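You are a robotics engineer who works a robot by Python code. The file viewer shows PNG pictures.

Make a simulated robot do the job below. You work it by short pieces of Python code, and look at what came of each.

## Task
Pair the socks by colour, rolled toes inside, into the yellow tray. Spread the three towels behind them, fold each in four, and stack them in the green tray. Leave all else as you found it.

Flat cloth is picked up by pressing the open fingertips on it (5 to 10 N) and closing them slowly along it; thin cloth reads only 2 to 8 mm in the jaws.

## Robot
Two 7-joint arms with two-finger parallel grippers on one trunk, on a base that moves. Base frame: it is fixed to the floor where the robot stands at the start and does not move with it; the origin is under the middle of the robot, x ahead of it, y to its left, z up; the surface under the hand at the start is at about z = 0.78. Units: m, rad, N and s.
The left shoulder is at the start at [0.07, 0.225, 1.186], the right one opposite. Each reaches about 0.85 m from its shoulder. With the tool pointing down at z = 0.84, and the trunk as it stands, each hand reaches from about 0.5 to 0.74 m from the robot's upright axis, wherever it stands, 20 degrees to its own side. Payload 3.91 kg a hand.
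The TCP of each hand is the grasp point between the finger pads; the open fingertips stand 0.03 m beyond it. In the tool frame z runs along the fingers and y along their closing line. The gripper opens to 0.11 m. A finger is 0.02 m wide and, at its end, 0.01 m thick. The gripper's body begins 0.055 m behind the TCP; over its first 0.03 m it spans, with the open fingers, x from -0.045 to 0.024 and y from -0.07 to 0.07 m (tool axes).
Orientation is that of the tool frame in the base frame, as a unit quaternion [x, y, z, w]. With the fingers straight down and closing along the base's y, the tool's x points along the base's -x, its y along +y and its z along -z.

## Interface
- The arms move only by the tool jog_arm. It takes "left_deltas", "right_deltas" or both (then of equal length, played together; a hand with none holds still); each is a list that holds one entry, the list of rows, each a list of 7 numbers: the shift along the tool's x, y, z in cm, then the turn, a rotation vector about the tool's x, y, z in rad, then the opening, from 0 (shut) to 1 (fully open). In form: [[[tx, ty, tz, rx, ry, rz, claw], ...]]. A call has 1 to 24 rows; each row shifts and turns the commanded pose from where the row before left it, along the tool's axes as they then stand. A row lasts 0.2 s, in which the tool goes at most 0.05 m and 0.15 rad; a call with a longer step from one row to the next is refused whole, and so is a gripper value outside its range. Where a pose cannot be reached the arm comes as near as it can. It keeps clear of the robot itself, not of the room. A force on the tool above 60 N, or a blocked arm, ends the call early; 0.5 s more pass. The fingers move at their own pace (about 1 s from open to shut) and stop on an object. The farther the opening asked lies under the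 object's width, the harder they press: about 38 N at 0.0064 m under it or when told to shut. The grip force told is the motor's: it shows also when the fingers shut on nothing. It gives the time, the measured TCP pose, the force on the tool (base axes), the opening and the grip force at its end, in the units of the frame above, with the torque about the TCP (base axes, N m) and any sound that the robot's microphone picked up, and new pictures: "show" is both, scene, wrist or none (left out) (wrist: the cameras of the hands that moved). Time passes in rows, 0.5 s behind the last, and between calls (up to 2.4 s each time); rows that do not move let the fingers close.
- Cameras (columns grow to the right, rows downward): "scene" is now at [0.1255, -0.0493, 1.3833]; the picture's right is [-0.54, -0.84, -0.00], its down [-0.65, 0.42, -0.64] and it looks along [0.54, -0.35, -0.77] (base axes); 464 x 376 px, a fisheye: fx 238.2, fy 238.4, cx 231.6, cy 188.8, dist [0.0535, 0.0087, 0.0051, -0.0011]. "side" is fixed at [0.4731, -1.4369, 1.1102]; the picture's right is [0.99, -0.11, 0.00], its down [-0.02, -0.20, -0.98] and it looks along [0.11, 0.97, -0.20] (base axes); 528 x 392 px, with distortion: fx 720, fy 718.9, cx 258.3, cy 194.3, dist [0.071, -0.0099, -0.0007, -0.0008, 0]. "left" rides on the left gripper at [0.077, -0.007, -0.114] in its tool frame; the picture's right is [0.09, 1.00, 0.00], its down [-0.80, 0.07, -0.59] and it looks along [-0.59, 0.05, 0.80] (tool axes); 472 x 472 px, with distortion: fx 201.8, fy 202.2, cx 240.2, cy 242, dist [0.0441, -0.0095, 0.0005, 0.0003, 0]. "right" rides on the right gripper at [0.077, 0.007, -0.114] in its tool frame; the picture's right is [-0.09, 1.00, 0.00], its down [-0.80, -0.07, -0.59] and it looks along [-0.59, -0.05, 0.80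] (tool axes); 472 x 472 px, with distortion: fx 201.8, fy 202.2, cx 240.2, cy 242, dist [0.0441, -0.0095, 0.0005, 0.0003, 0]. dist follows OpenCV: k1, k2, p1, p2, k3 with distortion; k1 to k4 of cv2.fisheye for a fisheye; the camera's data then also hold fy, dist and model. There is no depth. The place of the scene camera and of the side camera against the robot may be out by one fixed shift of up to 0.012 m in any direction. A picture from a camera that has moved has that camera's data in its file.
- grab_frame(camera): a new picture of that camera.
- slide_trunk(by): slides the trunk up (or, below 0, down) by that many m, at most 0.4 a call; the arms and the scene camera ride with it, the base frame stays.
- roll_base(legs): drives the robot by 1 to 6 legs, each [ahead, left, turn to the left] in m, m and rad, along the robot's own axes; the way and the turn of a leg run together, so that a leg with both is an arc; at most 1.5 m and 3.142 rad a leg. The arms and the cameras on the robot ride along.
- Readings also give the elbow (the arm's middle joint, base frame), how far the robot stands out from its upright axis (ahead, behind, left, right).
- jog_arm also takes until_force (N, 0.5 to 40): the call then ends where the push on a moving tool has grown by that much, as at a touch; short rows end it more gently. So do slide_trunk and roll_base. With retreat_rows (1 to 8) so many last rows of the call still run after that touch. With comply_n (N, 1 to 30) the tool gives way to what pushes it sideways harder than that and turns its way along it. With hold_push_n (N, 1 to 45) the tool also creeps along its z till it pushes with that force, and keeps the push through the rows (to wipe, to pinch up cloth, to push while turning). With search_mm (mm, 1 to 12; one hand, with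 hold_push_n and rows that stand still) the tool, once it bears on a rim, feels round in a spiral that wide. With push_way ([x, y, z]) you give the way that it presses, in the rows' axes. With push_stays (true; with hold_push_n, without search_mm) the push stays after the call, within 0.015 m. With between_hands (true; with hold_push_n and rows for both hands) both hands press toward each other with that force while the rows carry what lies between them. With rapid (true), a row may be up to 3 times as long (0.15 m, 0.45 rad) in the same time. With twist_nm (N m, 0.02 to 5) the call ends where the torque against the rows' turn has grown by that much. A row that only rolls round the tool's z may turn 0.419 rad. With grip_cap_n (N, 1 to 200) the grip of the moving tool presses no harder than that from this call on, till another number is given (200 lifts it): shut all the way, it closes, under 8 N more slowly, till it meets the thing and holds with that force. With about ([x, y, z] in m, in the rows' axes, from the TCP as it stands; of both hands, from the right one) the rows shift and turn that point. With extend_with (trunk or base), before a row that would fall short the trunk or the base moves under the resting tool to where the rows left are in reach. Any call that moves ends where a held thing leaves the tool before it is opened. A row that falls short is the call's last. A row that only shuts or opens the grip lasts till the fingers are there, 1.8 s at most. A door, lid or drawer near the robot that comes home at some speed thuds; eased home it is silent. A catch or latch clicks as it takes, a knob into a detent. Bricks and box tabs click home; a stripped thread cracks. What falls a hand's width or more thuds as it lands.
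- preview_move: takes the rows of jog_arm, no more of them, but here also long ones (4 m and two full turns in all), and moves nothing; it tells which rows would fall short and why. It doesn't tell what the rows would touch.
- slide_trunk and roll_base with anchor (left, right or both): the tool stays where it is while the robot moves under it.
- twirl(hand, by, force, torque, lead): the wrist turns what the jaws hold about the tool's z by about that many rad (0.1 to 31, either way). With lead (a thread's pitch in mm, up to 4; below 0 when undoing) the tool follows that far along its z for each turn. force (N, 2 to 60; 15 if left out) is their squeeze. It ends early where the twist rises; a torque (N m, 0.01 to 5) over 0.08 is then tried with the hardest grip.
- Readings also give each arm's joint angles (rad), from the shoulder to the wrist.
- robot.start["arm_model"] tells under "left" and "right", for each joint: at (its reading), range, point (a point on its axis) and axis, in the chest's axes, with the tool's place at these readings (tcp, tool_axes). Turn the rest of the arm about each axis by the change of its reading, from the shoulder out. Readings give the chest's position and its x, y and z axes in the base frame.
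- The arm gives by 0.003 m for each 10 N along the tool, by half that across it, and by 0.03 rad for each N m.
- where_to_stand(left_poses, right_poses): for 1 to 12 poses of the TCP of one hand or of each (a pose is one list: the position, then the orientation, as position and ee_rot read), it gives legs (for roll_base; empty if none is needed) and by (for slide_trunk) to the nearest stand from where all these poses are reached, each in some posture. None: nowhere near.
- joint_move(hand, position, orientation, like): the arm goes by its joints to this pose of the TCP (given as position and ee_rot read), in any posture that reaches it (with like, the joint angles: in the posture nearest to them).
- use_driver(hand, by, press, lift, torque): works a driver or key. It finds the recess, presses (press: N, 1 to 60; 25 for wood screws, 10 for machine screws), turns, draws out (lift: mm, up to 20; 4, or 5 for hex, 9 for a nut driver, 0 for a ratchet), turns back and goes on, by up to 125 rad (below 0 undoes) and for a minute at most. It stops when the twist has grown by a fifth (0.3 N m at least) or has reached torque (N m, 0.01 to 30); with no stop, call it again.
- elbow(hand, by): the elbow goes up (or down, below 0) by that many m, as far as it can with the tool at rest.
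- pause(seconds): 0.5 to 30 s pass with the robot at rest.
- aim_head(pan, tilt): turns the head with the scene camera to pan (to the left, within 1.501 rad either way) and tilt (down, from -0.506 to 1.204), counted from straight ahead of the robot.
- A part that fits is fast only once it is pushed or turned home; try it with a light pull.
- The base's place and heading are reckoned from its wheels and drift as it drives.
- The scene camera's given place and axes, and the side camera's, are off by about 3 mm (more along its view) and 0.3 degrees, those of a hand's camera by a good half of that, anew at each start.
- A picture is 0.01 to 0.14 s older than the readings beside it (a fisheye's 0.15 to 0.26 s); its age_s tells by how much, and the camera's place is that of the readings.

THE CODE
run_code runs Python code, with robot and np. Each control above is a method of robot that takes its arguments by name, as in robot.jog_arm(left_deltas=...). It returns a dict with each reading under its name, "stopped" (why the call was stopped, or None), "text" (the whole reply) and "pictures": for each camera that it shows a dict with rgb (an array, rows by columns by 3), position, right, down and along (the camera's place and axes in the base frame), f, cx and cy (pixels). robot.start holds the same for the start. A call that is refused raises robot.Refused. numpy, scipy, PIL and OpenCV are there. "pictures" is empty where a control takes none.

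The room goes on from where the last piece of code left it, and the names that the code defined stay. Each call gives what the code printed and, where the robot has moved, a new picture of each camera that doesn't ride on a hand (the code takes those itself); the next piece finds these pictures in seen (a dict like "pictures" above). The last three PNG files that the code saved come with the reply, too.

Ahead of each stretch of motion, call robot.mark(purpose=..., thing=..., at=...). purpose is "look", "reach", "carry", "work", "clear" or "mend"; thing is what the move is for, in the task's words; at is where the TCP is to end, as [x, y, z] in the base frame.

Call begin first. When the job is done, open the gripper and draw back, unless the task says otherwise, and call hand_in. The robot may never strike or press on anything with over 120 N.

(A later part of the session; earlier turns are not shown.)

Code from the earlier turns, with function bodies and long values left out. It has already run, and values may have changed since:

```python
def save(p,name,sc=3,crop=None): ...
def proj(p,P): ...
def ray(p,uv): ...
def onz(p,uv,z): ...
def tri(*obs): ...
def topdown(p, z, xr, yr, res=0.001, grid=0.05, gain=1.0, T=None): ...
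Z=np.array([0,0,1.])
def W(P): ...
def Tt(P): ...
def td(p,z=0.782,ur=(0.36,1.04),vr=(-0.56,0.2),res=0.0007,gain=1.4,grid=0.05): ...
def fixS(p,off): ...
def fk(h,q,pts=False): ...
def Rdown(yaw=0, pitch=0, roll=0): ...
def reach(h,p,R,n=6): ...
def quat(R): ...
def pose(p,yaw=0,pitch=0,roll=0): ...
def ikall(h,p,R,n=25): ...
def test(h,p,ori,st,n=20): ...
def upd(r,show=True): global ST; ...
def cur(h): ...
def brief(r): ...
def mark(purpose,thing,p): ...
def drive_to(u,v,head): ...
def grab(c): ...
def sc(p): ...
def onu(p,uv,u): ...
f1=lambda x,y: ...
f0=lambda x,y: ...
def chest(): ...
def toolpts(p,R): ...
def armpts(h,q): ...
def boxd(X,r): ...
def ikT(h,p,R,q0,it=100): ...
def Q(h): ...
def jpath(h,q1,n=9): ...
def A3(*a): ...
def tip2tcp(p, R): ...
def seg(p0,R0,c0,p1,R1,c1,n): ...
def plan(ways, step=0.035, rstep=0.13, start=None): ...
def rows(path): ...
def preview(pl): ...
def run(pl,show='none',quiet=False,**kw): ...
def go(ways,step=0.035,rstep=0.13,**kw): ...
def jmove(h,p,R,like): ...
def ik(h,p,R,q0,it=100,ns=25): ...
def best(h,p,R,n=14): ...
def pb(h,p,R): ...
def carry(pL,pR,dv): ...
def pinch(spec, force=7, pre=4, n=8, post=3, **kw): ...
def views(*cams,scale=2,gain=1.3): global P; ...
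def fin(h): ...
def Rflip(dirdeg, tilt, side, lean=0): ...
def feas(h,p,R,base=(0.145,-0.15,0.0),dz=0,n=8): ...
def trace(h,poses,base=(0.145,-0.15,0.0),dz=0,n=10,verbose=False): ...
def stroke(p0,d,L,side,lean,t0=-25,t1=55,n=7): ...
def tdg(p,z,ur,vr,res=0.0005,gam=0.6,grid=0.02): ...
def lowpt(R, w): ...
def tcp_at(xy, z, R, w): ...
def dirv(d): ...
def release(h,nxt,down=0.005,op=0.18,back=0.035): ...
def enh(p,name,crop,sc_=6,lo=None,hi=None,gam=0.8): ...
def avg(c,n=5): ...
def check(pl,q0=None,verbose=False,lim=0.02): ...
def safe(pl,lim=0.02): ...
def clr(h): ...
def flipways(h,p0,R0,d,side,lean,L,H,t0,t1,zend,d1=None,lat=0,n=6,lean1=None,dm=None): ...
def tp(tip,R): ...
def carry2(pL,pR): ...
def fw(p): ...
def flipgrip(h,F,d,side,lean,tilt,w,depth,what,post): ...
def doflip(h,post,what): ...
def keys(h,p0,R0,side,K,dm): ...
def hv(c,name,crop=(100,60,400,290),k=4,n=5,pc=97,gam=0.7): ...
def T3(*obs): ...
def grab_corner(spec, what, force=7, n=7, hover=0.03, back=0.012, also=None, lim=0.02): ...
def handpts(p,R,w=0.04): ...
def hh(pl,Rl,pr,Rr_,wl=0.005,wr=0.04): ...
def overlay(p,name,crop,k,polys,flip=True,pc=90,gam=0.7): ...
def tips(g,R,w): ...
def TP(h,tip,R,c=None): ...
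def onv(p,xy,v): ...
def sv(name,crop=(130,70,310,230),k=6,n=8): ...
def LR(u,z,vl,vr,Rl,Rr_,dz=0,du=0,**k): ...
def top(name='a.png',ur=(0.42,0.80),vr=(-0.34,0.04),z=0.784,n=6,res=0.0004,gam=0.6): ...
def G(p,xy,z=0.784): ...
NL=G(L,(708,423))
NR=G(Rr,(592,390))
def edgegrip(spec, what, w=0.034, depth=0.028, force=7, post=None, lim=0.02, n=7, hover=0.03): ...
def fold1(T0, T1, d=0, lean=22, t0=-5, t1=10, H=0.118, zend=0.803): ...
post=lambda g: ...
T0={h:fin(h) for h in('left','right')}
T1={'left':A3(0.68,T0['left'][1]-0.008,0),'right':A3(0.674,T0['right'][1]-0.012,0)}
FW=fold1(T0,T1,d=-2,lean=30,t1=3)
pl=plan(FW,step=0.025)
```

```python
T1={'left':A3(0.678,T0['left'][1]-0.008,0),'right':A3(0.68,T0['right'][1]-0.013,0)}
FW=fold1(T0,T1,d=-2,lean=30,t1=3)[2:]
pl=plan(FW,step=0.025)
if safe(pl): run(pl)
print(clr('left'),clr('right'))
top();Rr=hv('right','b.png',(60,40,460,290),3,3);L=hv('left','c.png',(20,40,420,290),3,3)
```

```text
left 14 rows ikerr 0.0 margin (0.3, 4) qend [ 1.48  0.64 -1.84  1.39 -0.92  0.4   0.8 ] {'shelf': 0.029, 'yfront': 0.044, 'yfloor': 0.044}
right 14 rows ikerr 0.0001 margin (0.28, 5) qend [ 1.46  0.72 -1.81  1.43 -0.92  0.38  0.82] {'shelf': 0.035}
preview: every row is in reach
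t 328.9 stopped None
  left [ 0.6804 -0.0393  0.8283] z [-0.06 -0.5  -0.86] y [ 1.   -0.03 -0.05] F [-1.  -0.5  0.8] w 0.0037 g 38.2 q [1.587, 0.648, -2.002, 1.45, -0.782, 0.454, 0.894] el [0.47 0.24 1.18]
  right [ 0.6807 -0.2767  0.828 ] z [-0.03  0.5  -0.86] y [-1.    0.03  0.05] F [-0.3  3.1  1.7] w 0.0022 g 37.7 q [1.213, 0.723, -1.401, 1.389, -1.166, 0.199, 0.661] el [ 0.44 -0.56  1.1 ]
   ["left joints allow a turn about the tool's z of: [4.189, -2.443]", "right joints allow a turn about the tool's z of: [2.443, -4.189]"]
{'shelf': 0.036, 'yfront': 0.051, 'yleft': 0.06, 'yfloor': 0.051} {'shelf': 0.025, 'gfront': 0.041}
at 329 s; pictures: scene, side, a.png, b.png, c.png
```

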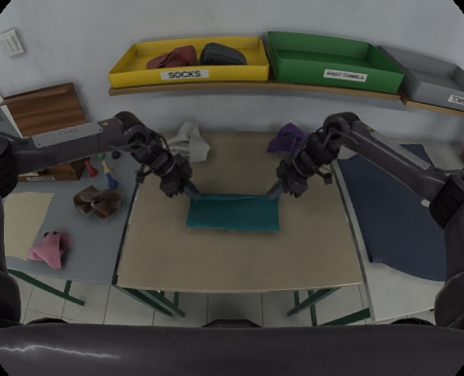

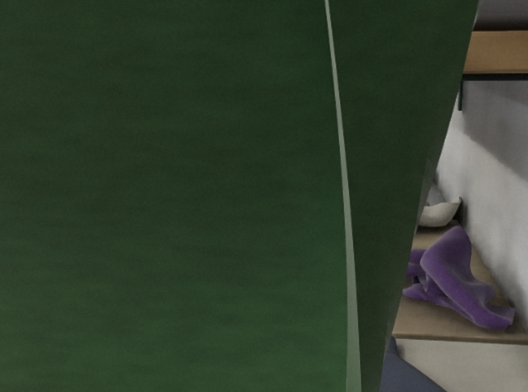

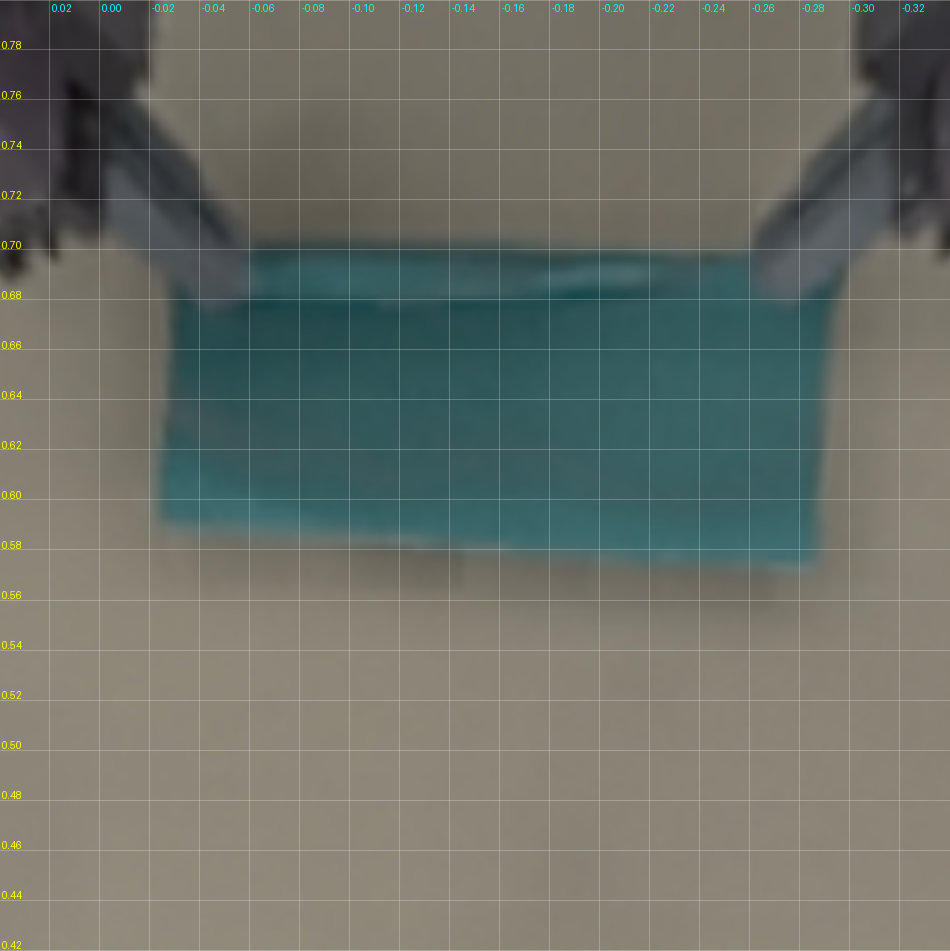

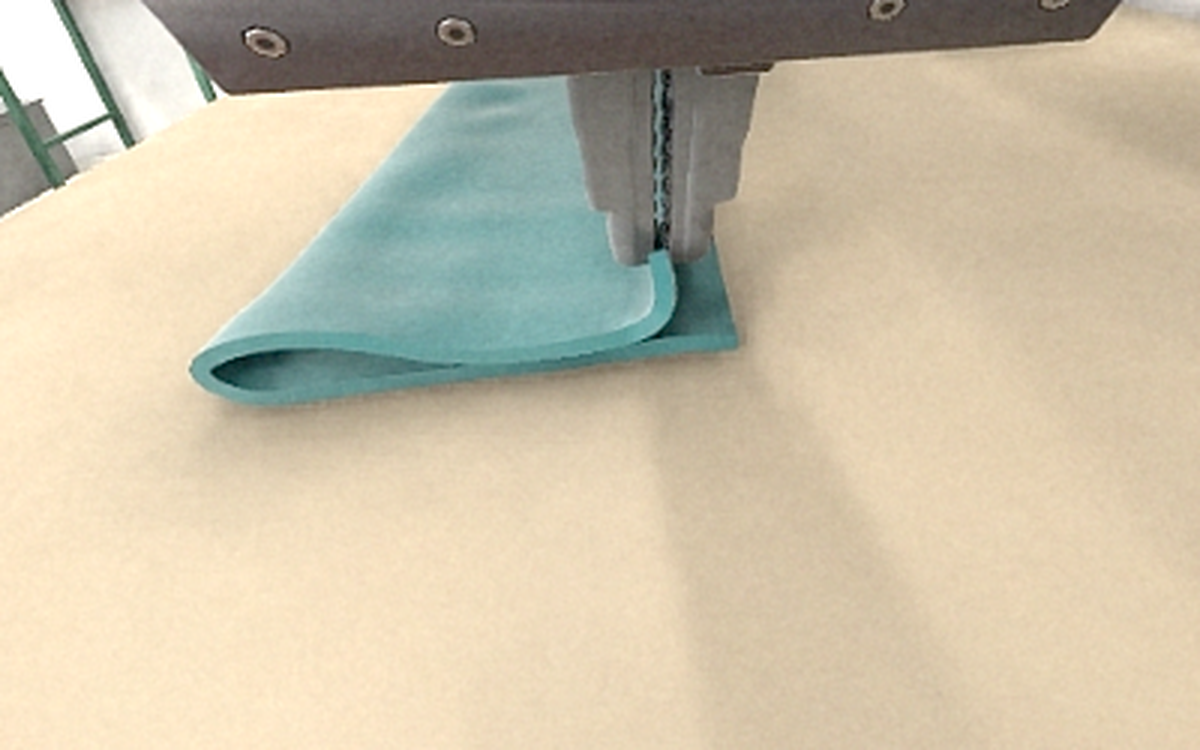

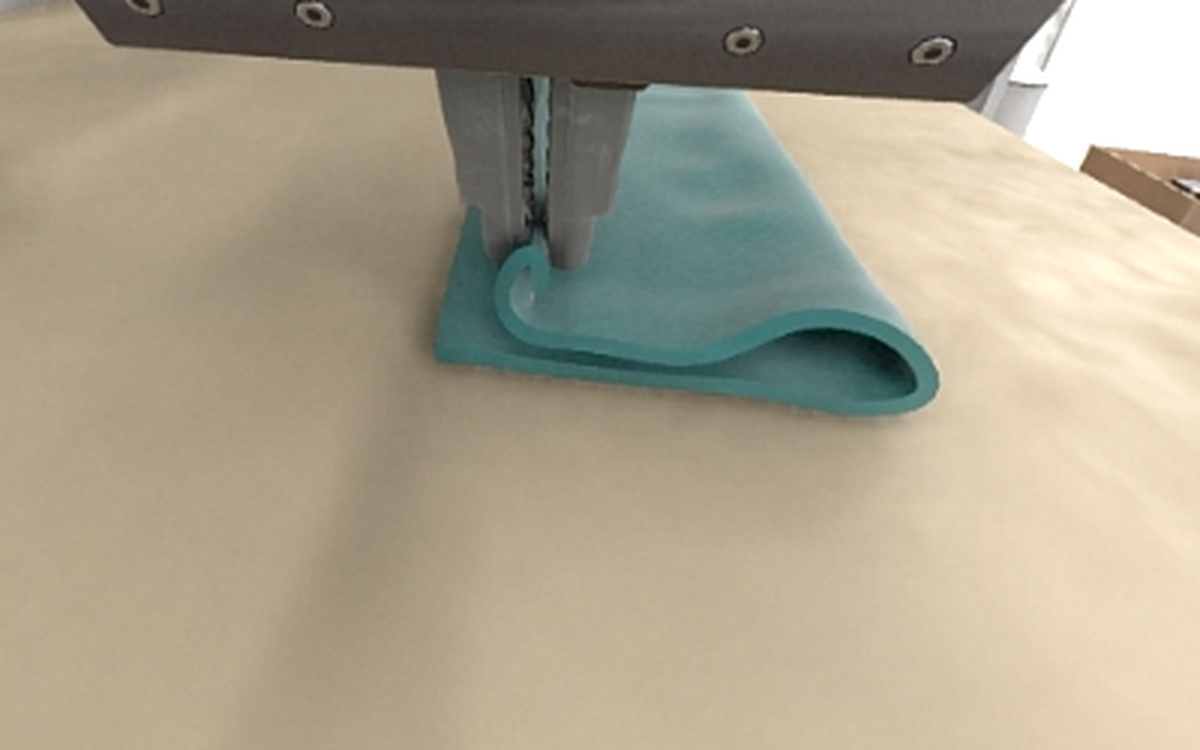

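```python
tl=fin('left');tr=fin('right')
Rl=Rflip(-2,0,-1,30);Rr_=Rflip(-2,0,1,30)
w1=[{**TP('left',tl+A3(-0.017,0,0.008),Rl),**TP('right',tr+A3(0,0.001,0),Rr_),'n':2},{**TP('left',tl+A3(-0.015,0,0.0),Rl),'n':1}]
Rl2=Rflip(-2,-12,-1,30);Rr2=Rflip(-2,-12,1,30);w=0.035/0.11
w2=[{**TP('left',tl+A3(0.0,0,0.002),Rflip(-2,-5,-1,30),w),**TP('right',tr+A3(0.012,0,0.003),Rflip(-2,-5,1,30),w),'n':3},
    {**TP('left',tl+A3(0.02,0.003,0.008),Rl2,w),**TP('right',tr+A3(0.024,-0.003,0.01),Rr2,w),'n':2},
    {**TP('left',tl+A3(0.015,0.025,0.045),Rflip(5,-18,-1,30),w),**TP('right',tr+A3(0.015,-0.025,0.045),Rflip(-15,-18,1,25),w),'n':2}]
if safe(plan(w1+w2)):
    go(w1,quiet=True);mark('clear','teal towel, first fold',w2[-1]['right'][0]);go(w2)
top();Rr=hv('right','b.png',(60,20,460,290),3,3);L=hv('left','c.png',(20,20,420,290),3,3)
```

```text
left 11 rows ikerr 0.0 margin (0.58, 5) qend [ 1.33  0.94 -1.56  1.78 -0.82 -0.05  0.75] {'shelf': 0.042}
right 11 rows ikerr 0.0001 margin (0.42, 5) qend [ 1.34  0.96 -1.56  1.84 -0.89 -0.22  0.95] {'shelf': 0.035}
preview: every row is in reach
t 332.8 stopped None
  left [ 0.6847 -0.0145  0.8724] z [ 0.3  -0.47 -0.83] y [0.95 0.08 0.31] F [-2.   0.8 -1.8] w 0.0347 g 0.1 q [1.669, 0.913, -2.007, 1.813, -0.613, 0.04, 0.885] el [0.41 0.3  1.2 ]
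  right [ 0.6828 -0.2967  0.8722] z [ 0.38  0.33 -0.86] y [-0.92  0.24 -0.31] F [0.8 2.1 1.6] w 0.0353 g 0.0 q [1.187, 0.948, -1.356, 1.838, -0.979, -0.279, 0.901] el [ 0.39 -0.6   1.12]
   ["left joints allow a turn about the tool's z of: [4.014, -2.269]", "right joints allow a turn about the tool's z of: [2.269, -4.189]"]
at 333 s; pictures: scene, side, a.png, b.png, c.png
```

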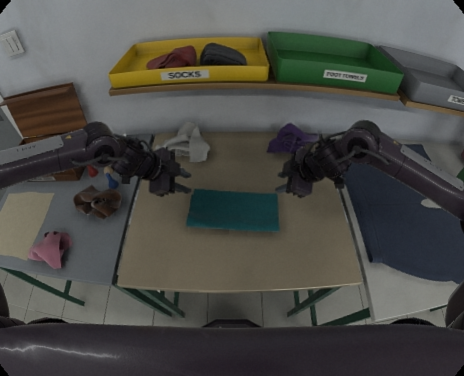

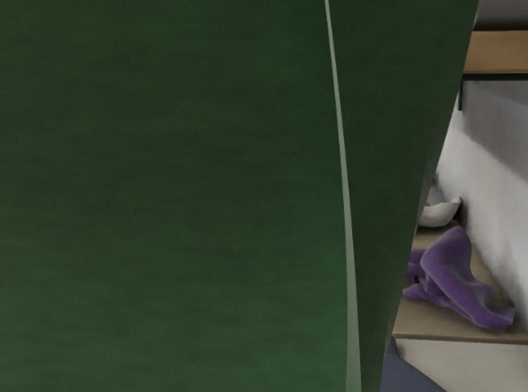

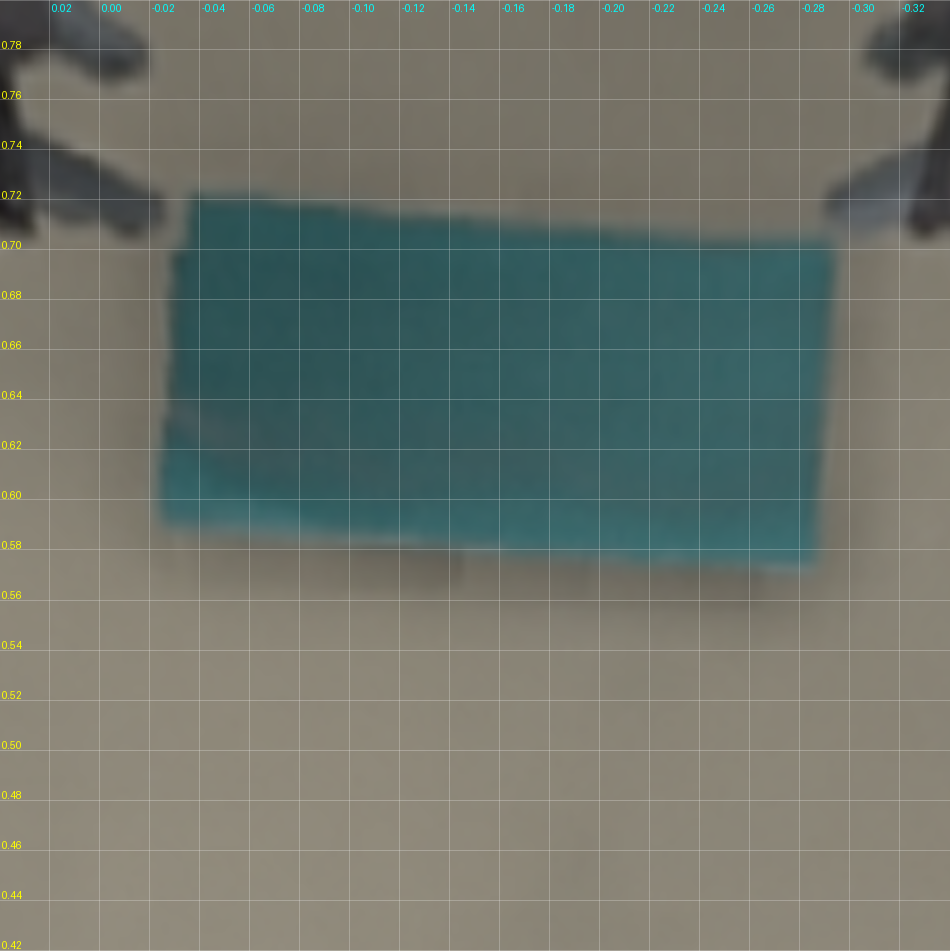

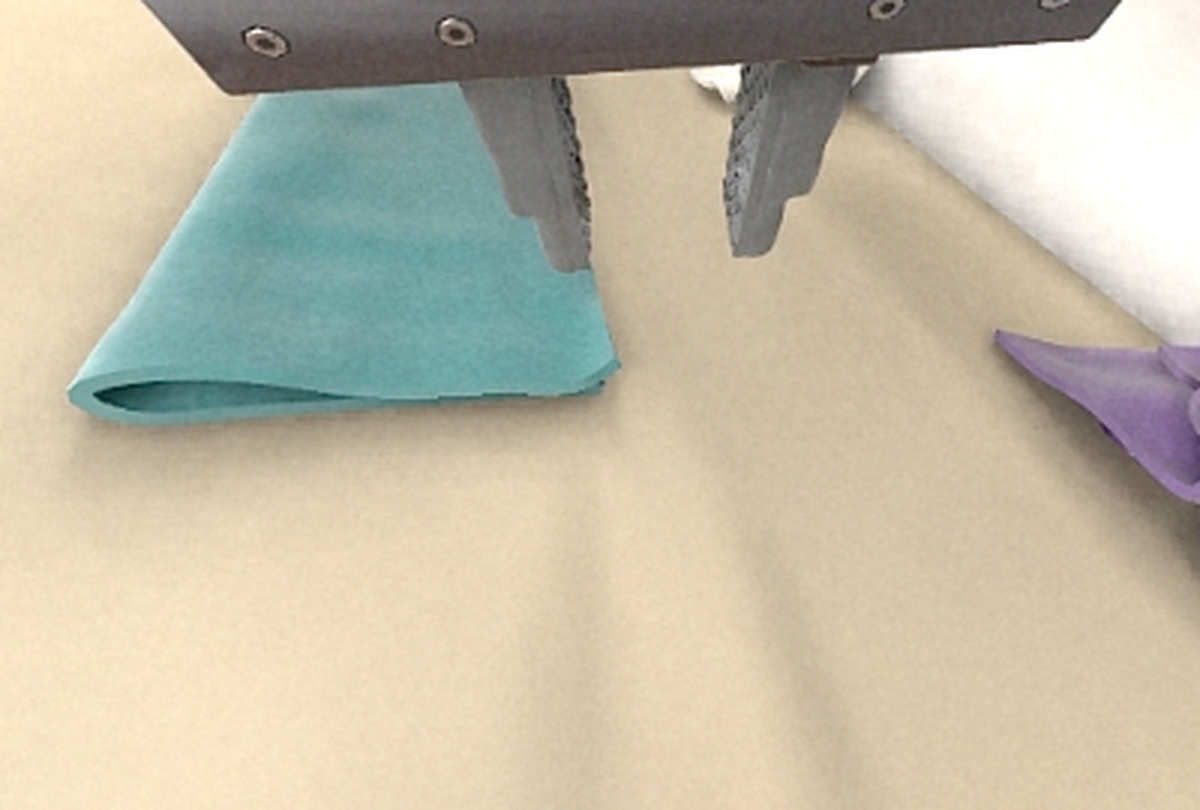

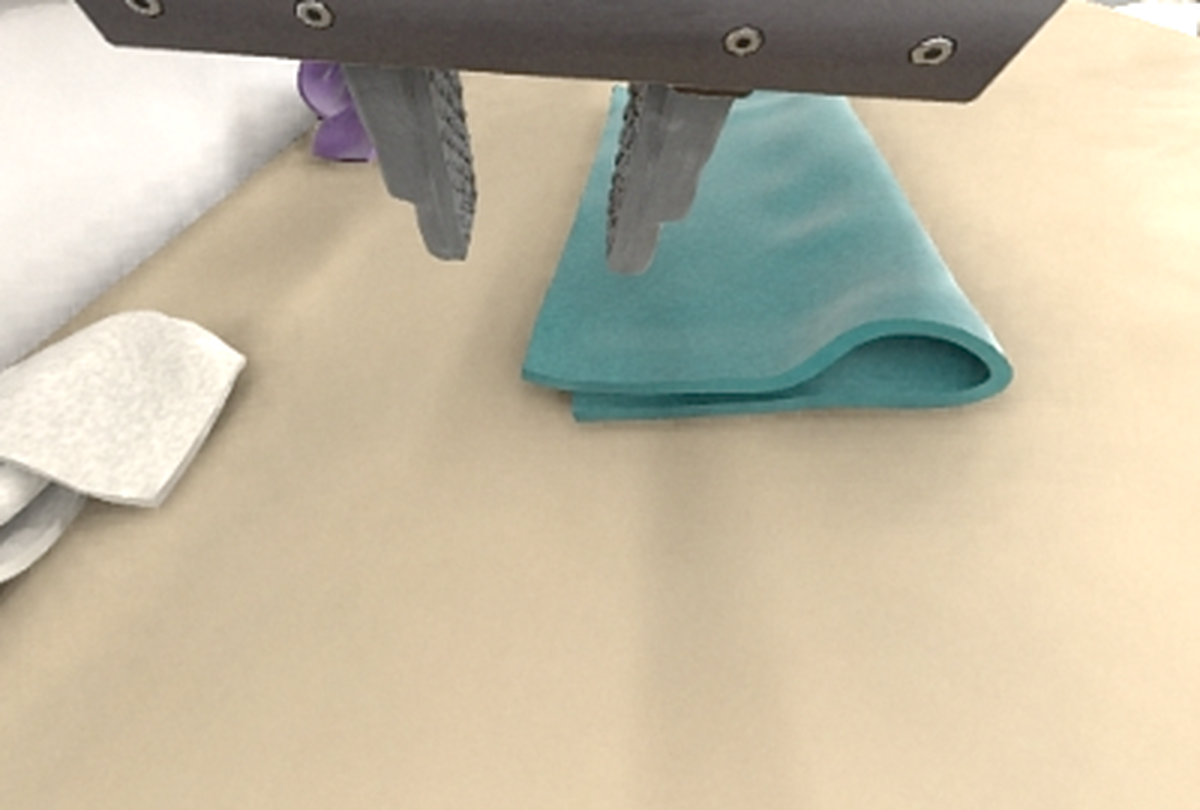

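```python
ra=G(Rr,(604,388),0.783);rb=G(Rr,(130,418),0.783);la=G(L,(575,418),0.782);lb=G(L,(950,405),0.782);print(ra,rb,la,lb,G(L,(523,375),0.789))
def fold2(T0,T1,d,lean=24,t0=-6,t1=8,H=0.118,zend=0.808,h='right',side=-1,lean1=None):
    o=[];lean1=lean if lean1 is None else lean1
    for f,z in [(0.04,0.22),(0.17,0.58),(0.34,0.88),(0.52,1.0),(0.70,0.86),(0.87,0.5),(0.97,0.16),(1,0)]:
        R=Rflip(d,t0+(t1-t0)*min(1,f*1.3),side,lean+(lean1-lean)*f);xy=T0[:2]+(T1[:2]-T0[:2])*f
        z0=0.788+(zend-0.788)*f;o.append({**TP(h,(*xy,z0+(0.785+H-z0)*z),R),'n':2})
    return o
d2=87;F=A3(0.634,-0.287,0);w=0.04;R=Rflip(d2,-6,-1,24);g=tcp_at(F+dirv(d2)*(0.033-w/2),0.782,R,w);sh=dirv(d2)*(w/2-0.006)
LW=TP('left',(0.68,0.10,0.92),Rdown(-70,35))
ways=[{'right':(g+A3(0.01,-0.005,0.045),R,w/0.11),**LW},{'right':(g+Z*0.016,None,None),'n':2},{'right':(g+Z*0.004,None,None),'n':2}]
for t1 in (0,10,20):
    pl=plan(ways+[{'right':(g+sh,None,0)}]+fold2(A3(0.643,-0.258,0),A3(0.653,-0.07,0),d2,t1=t1));print(t1,safe(pl),min(hh(*a[:2],*b[:2]) for a,b in zip(pl['left'],pl['right'])))
```

```text
[ 0.6953 -0.2858  0.783 ] [ 0.578  -0.2802  0.783 ] [ 0.6995 -0.0273  0.782 ] [ 0.5999 -0.0244  0.782 ] [ 0.7165 -0.0393  0.789 ]
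left 32 rows ikerr 0.0001 margin (0.43, 5) qend [ 1.61  1.19 -1.68  1.69 -1.02  0.4   0.94] {'shelf': 0.049}
right 32 rows ikerr 0.019 margin (0.03, 5) qend [ 1.31  0.   -1.59  1.37 -1.41 -0.66  2.95] {}
preview: right hand would fall short: row 17, 18, 19, 20, 21 (row 17: joint 5, 7 at its end (1 is at the shoulder); short by 0.016 m and 0.017 rad; another posture of the arm reaches the last pose; with extend_with the robot looks for a place from which the rows are in reach)
NOT RUN
0 False 0.09
left 32 rows ikerr 0.0001 margin (0.43, 5) qend [ 1.61  1.19 -1.68  1.69 -1.02  0.4   0.94] {'shelf': 0.049}
right 32 rows ikerr 0.0288 margin (0.03, 7) qend [ 1.45 -0.19 -1.8   1.18 -1.44 -0.46  2.97] {}
preview: right hand would fall short: row 17, 18, 19, 20, 21, 22, 23, 24 (row 17: joint 5, 7 at its end (1 is at the shoulder); short by 0.036 m and 0.052 rad; another posture of the arm reaches the last pose; with extend_with the robot looks for a place from which the rows are in reach)
NOT RUN
10 False 0.069
left 32 rows ikerr 0.0001 margin (0.43, 5) qend [ 1.61  1.19 -1.68  1.69 -1.02  0.4   0.94] {'shelf': 0.049}
right 32 rows ikerr 0.0325 margin (0.03, 7) qend [ 1.55 -0.37 -2.01  1.03 -1.44 -0.23  2.97] {}
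preview: right hand would fall short: row 16, 17, 18, 19, 20, 21, 22, 23, 24 (row 16: joint 5, 7 at its end (1 is at the shoulder); short by 0.007 m and 0.017 rad; the last pose is in reach with the trunk moved by -0.05 m; with extend_with the robot looks for a place from which the rows are in reach)
NOT RUN
20 False 0.038
at 333 s; pictures: scene, side
```

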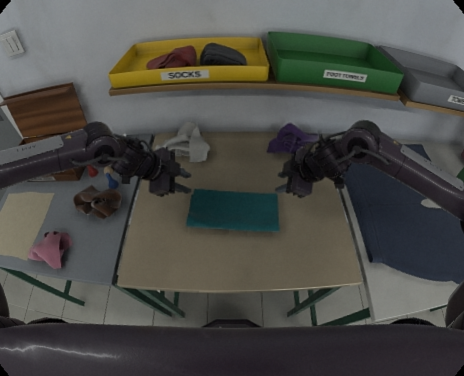

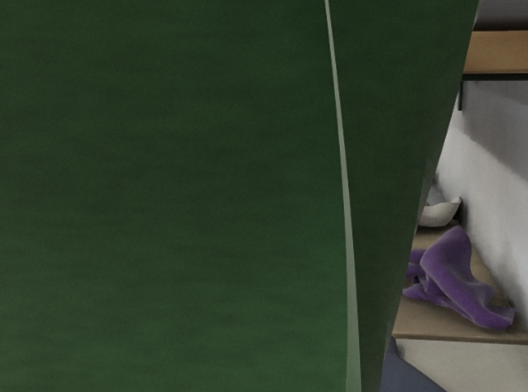

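```python
for side,lean,t1 in [(-1,10,0),(-1,10,8),(-1,0,5),(1,-10,10),(1,-20,10),(1,0,10),(1,-10,20)]:
    R=Rflip(d2,-6,side,lean);g=tcp_at(F+dirv(d2)*(0.033-w/2),0.782,R,w)
    ways=[{'right':(g+A3(0.01,-0.005,0.045),R,w/0.11)},{'right':(g+Z*0.016,None,None),'n':2},{'right':(g+Z*0.004,None,None),'n':2}]
    pl=plan(ways+[{'right':(g+sh,None,0)}]+fold2(A3(0.643,-0.258,0),A3(0.653,-0.07,0),d2,lean=lean,side=side,t1=t1));print('==',side,lean,t1);safe(pl)
```

```text
== -1 10 0
right 33 rows ikerr 0.0001 margin (0.03, 7) qend [ 1.47 -0.05 -1.73  1.2  -1.34 -0.21  2.88] {}
preview: every row is in reach
== -1 10 8
right 33 rows ikerr 0.0022 margin (0.03, 7) qend [ 1.55 -0.23 -1.9   1.05 -1.38 -0.05  2.91] {}
preview: every row is in reach
== -1 0 5
right 33 rows ikerr 0.0001 margin (0.09, 7) qend [ 1.59 -0.25 -1.99  0.92 -1.32  0.25  2.82] {'shelf': 0.045}
preview: every row is in reach
== 1 -10 10
right 35 rows ikerr 0.0 margin (0.1, 2) qend [ 1.65 -0.3  -2.07  1.05 -1.3   0.12 -0.16] {'shelf': 0.036}
preview: right hand would fall short: row 24 (row 24: the arm would meet the other arm; short by 0.004 m and 0.0 rad; the last pose is in reach with the trunk moved by -0.05 m; with extend_with the robot looks for a place from which the rows are in reach)
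NOT RUN
== 1 -20 10
right 35 rows ikerr 0.0 margin (0.13, 2) qend [ 1.65 -0.27 -2.05  1.21 -1.29 -0.11 -0.04] {}
preview: every row is in reach
== 1 0 10
right 35 rows ikerr 0.0002 margin (0.03, 2) qend [ 1.55 -0.37 -2.    0.73 -1.43  0.23 -0.41] {'shelf': 0.03}
preview: right hand would fall short: row 23, 24 (row 23: the arm would meet the robot's body; short by 0.009 m and 0.0 rad; the last pose is in reach with the trunk moved by -0.05 m; with extend_with the robot looks for a place from which the rows are in reach)
NOT RUN
== 1 -10 20
right 35 rows ikerr 0.0204 margin (0.03, 2) qend [ 1.59 -0.37 -2.03  0.93 -1.44  0.04 -0.24] {'shelf': 0.037}
preview: right hand would fall short: row 21, 22, 23, 24 (row 21: the arm would meet the robot's body; short by 0.024 m and 0.017 rad; no clear posture reaches the last pose from here; it does with the base 0.071 m ahead and 0.071 to the left; it does with the tool turned by [0.244, -0.052, 0.035] rad about the base axes; with extend_with the robot looks for a place from which the rows are in reach)
NOT RUN
at 333 s; pictures: scene, side
```

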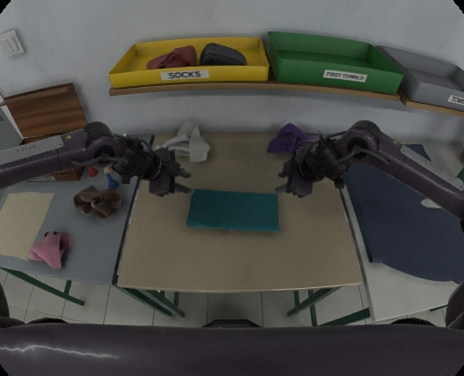

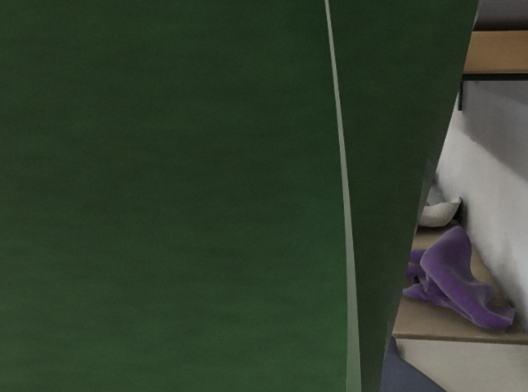

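```python
side,lean=1,-18;F=A3(0.633,-0.284,0)
R=Rflip(d2,-6,side,lean);g=tcp_at(F+dirv(d2)*(0.033-w/2),0.782,R,w)
LW=TP('left',(0.68,0.10,0.90),Rdown(-70,40))
ways=[{'right':(g+A3(0.005,-0.005,0.045),R,w/0.11),**LW},{'right':(g+Z*0.016,None,None),'n':2},{'right':(g+Z*0.004,None,None),'n':2}]
pl=plan(ways+[{'right':(g+sh,None,0)}]+fold2(A3(0.643,-0.258,0),A3(0.653,-0.07,0),d2,lean=lean,side=side,t1=5),rstep=0.14)
print(min(hh(*a[:2],*b[:2]) for a,b in zip(pl['left'],pl['right'])))
if safe(pl):
    mark('reach','teal towel, second fold',g);go(ways,rstep=0.14,quiet=True);mark('work','teal towel, second fold',g+sh)
    pinch({'right':sh},force=8,pre=3,n=8)
Rr=hv('right','b.png',(60,20,460,290),3,3);L=hv('left','c.png',(20,20,420,290),3,3)
```

```text
0.082
left 34 rows ikerr 0.0001 margin (0.51, 5) qend [ 1.4   1.22 -1.52  1.67 -0.95  0.41  0.88] {}
right 34 rows ikerr 0.0 margin (0.21, 2) qend [ 1.67 -0.19 -2.03  1.29 -1.21 -0.09 -0.03] {}
preview: every row is in reach
t 340.3 stopped None
  left [0.6732 0.1178 0.9226] z [ 0.22 -0.61 -0.76] y [0.94 0.34 0.  ] F [ 0.2  1.6 -1.3] w 0.0347 g 0.1 q [1.761, 1.229, -1.979, 1.705, -0.771, 0.485, 0.965] el [0.33 0.35 1.2 ]
  right [ 0.6361 -0.2615  0.8157] z [ 0.32  0.08 -0.94] y [-0.06 -0.99 -0.1 ] F [ 0.4 -3.1  8. ] w 0.0074 g 27.5 q [1.358, 0.693, -1.693, 1.831, -1.121, -0.478, -0.456] el [ 0.45 -0.55  1.13]
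   ["right joints allow a turn about the tool's z of: [3.665, -2.967]"]
at 340 s; pictures: scene, side, b.png, c.png
```

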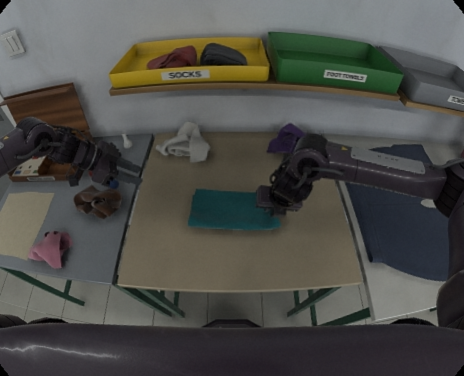

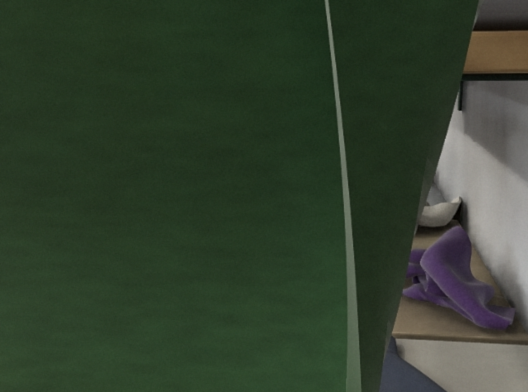

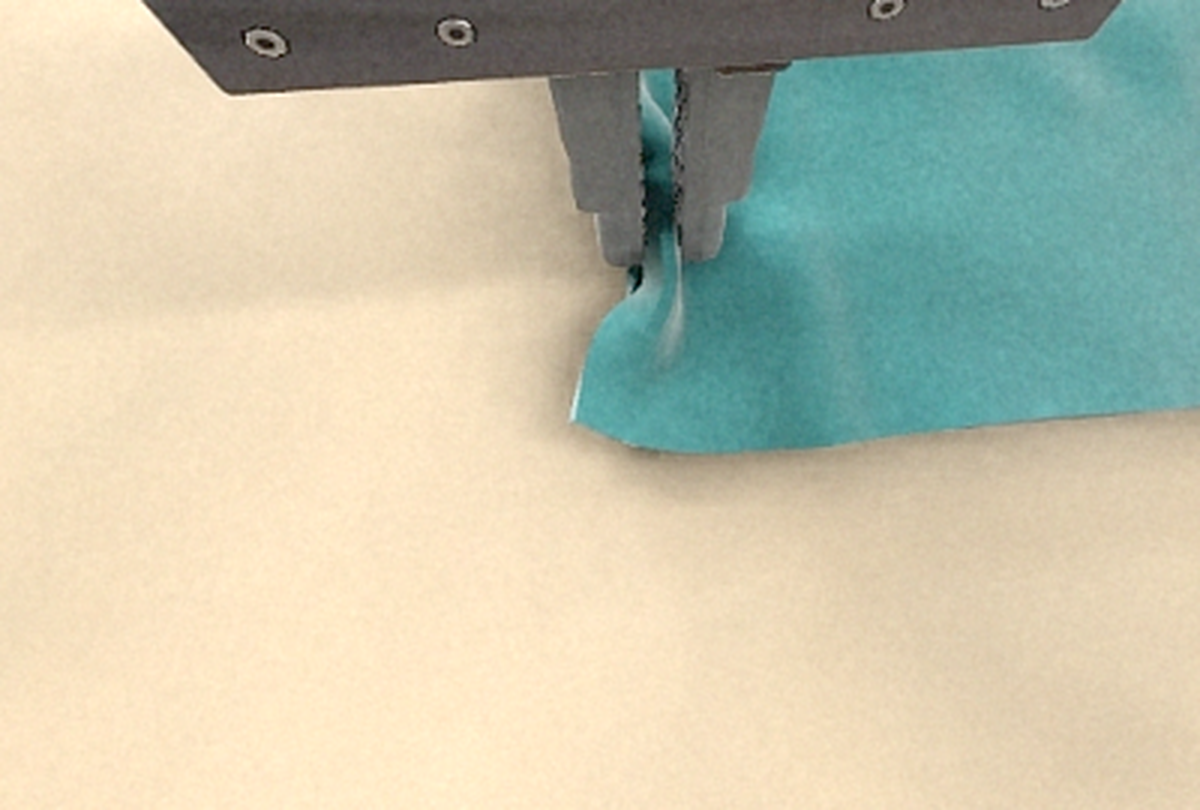

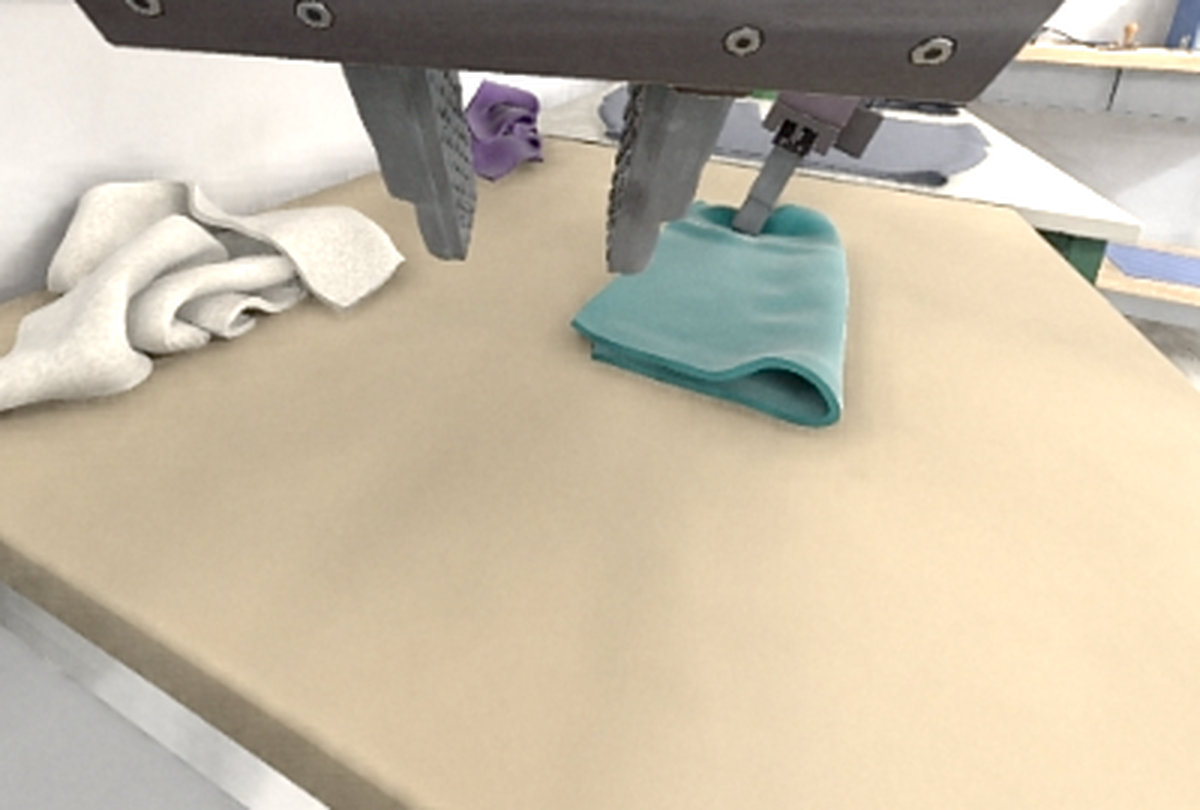

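```python
T0=fin('right');print(T0);T1=A3(T0[0]+0.012,-0.078,0)
FW=fold2(T0,T1,d2,lean=lean,side=side,t1=5,H=0.12)
if safe(plan(FW,step=0.025)): go(FW[:5],step=0.025)
s=sv('a.png',(160,150,310,260),7,4);Rr=hv('right','b.png',(60,20,460,290),3,3);L=hv('left','c.png',(80,100,300,290),5,3)
```

```text
[ 0.64565573 -0.2591064   0.78735626]
right 16 rows ikerr 0.0 margin (0.24, 2) qend [ 1.67 -0.16 -2.04  1.31 -1.2  -0.09 -0.04] {'shelf': 0.047}
preview: every row is in reach
t 342.9 stopped None
  left [0.6731 0.1173 0.9223] z [ 0.22 -0.61 -0.76] y [0.94 0.34 0.  ] F [-0.7  2.  -2.2] w 0.0347 g 0.0 q [1.754, 1.232, -1.97, 1.712, -0.775, 0.478, 0.965] el [0.33 0.35 1.2 ]
  right [ 0.6443 -0.1296  0.9159] z [ 0.3  -0.08 -0.95] y [-0.05 -1.    0.06] F [-0.5  1.  -1.1] w 0.0062 g 22.5 q [1.885, 0.063, -1.974, 1.616, -1.241, -0.016, 0.01] el [ 0.5  -0.37  1.27]
   ["right joints allow a turn about the tool's z of: [2.967, -3.316]"]
at 343 s; pictures: scene, side, a.png, b.png, c.png
```

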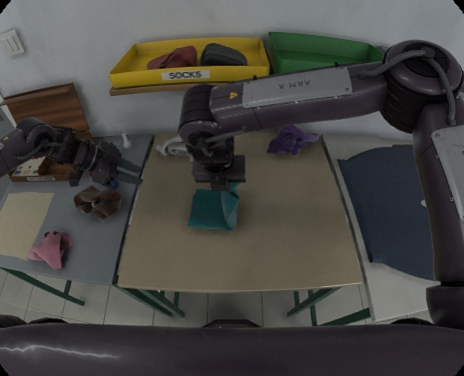

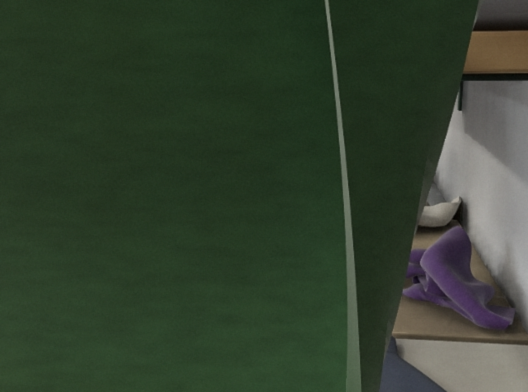

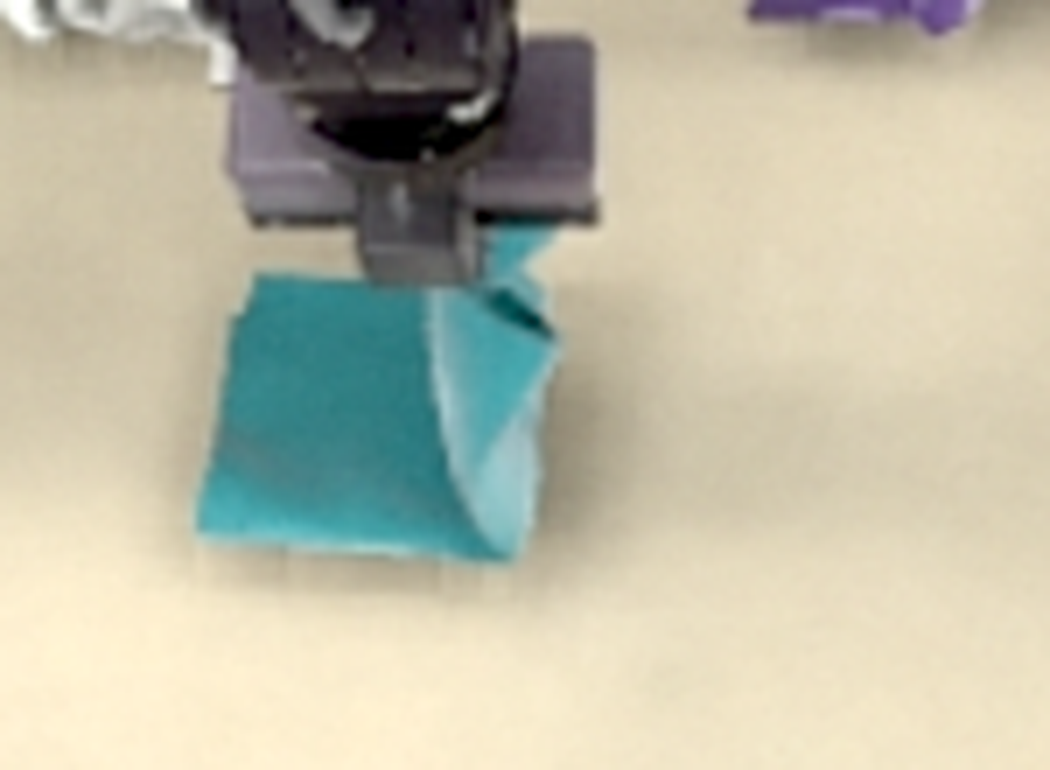

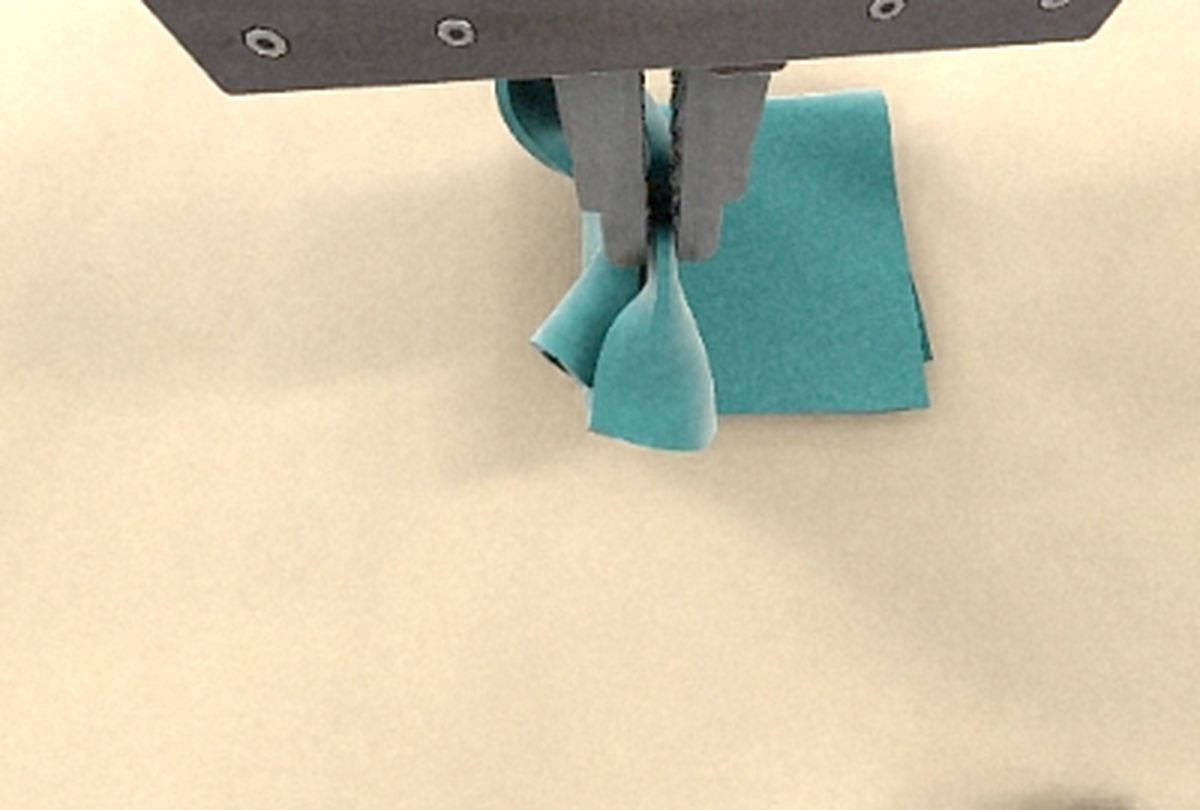

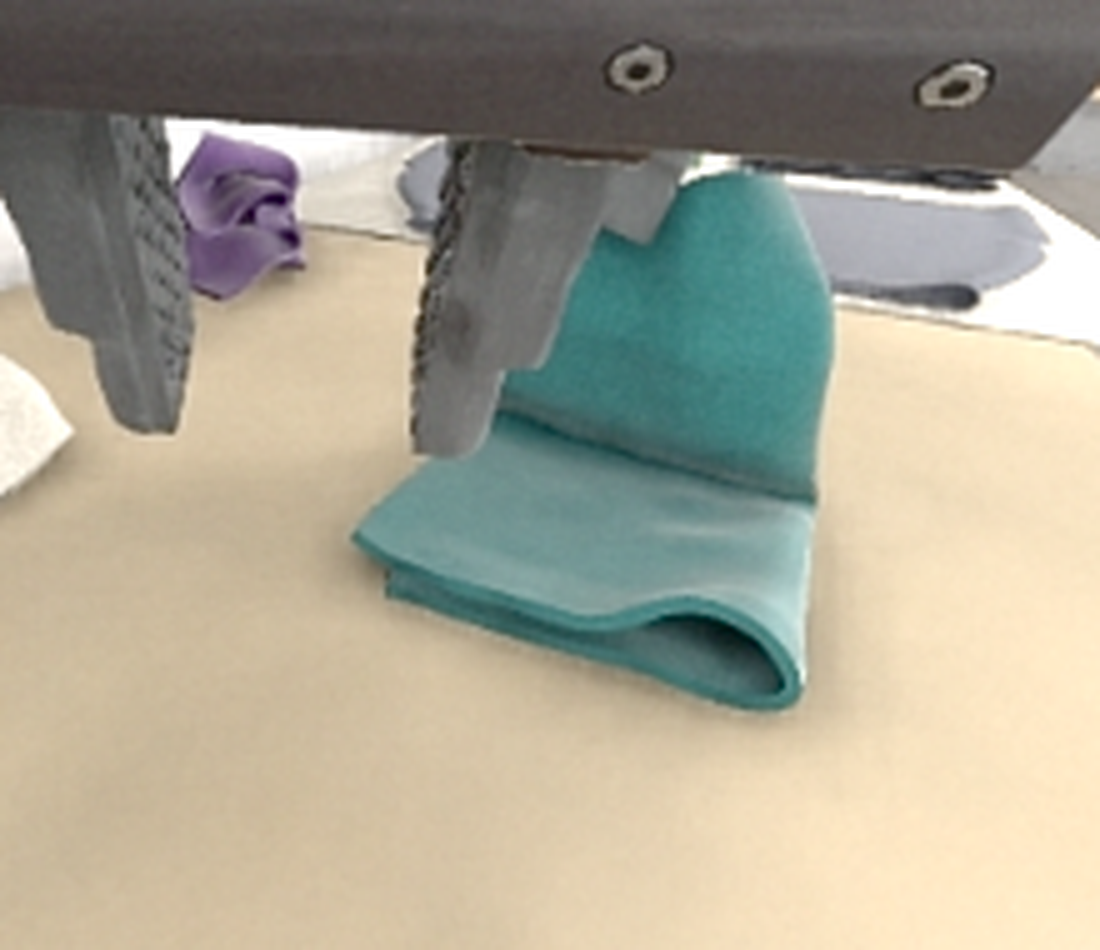

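```python
print(G(Rr,(930,406),0.789),G(Rr,(932,360),0.784),G(Rr,(886,92),0.795))
go(FW[5:],step=0.025)
s=sv('a.png',(160,150,310,260),7,4);Rr=hv('right','b.png',(60,20,460,290),3,3);L=hv('left','c.png',(80,100,300,290),5,3)
```

```text
[ 0.7163 -0.0387  0.789 ] [ 0.7007 -0.0313  0.784 ] [ 0.5885 -0.0242  0.795 ]
t 344.8 stopped None
  left [0.6731 0.1182 0.9221] z [ 0.22 -0.61 -0.76] y [0.94 0.34 0.  ] F [ 0.   1.6 -3.3] w 0.0347 g 0.1 q [1.754, 1.232, -1.97, 1.712, -0.775, 0.478, 0.965] el [0.33 0.35 1.2 ]
  right [ 0.6487 -0.0744  0.8362] z [ 0.3  -0.1  -0.95] y [-0.05 -0.99  0.09] F [ 0.9 -0.5  1.2] w 0.0062 g 21.8 q [1.702, -0.18, -2.068, 1.323, -1.176, -0.07, -0.01] el [ 0.51 -0.3   1.21]
   ["right joints allow a turn about the tool's z of: [3.142, -1.571]"]
at 345 s; pictures: scene, side, a.png, b.png, c.png
```

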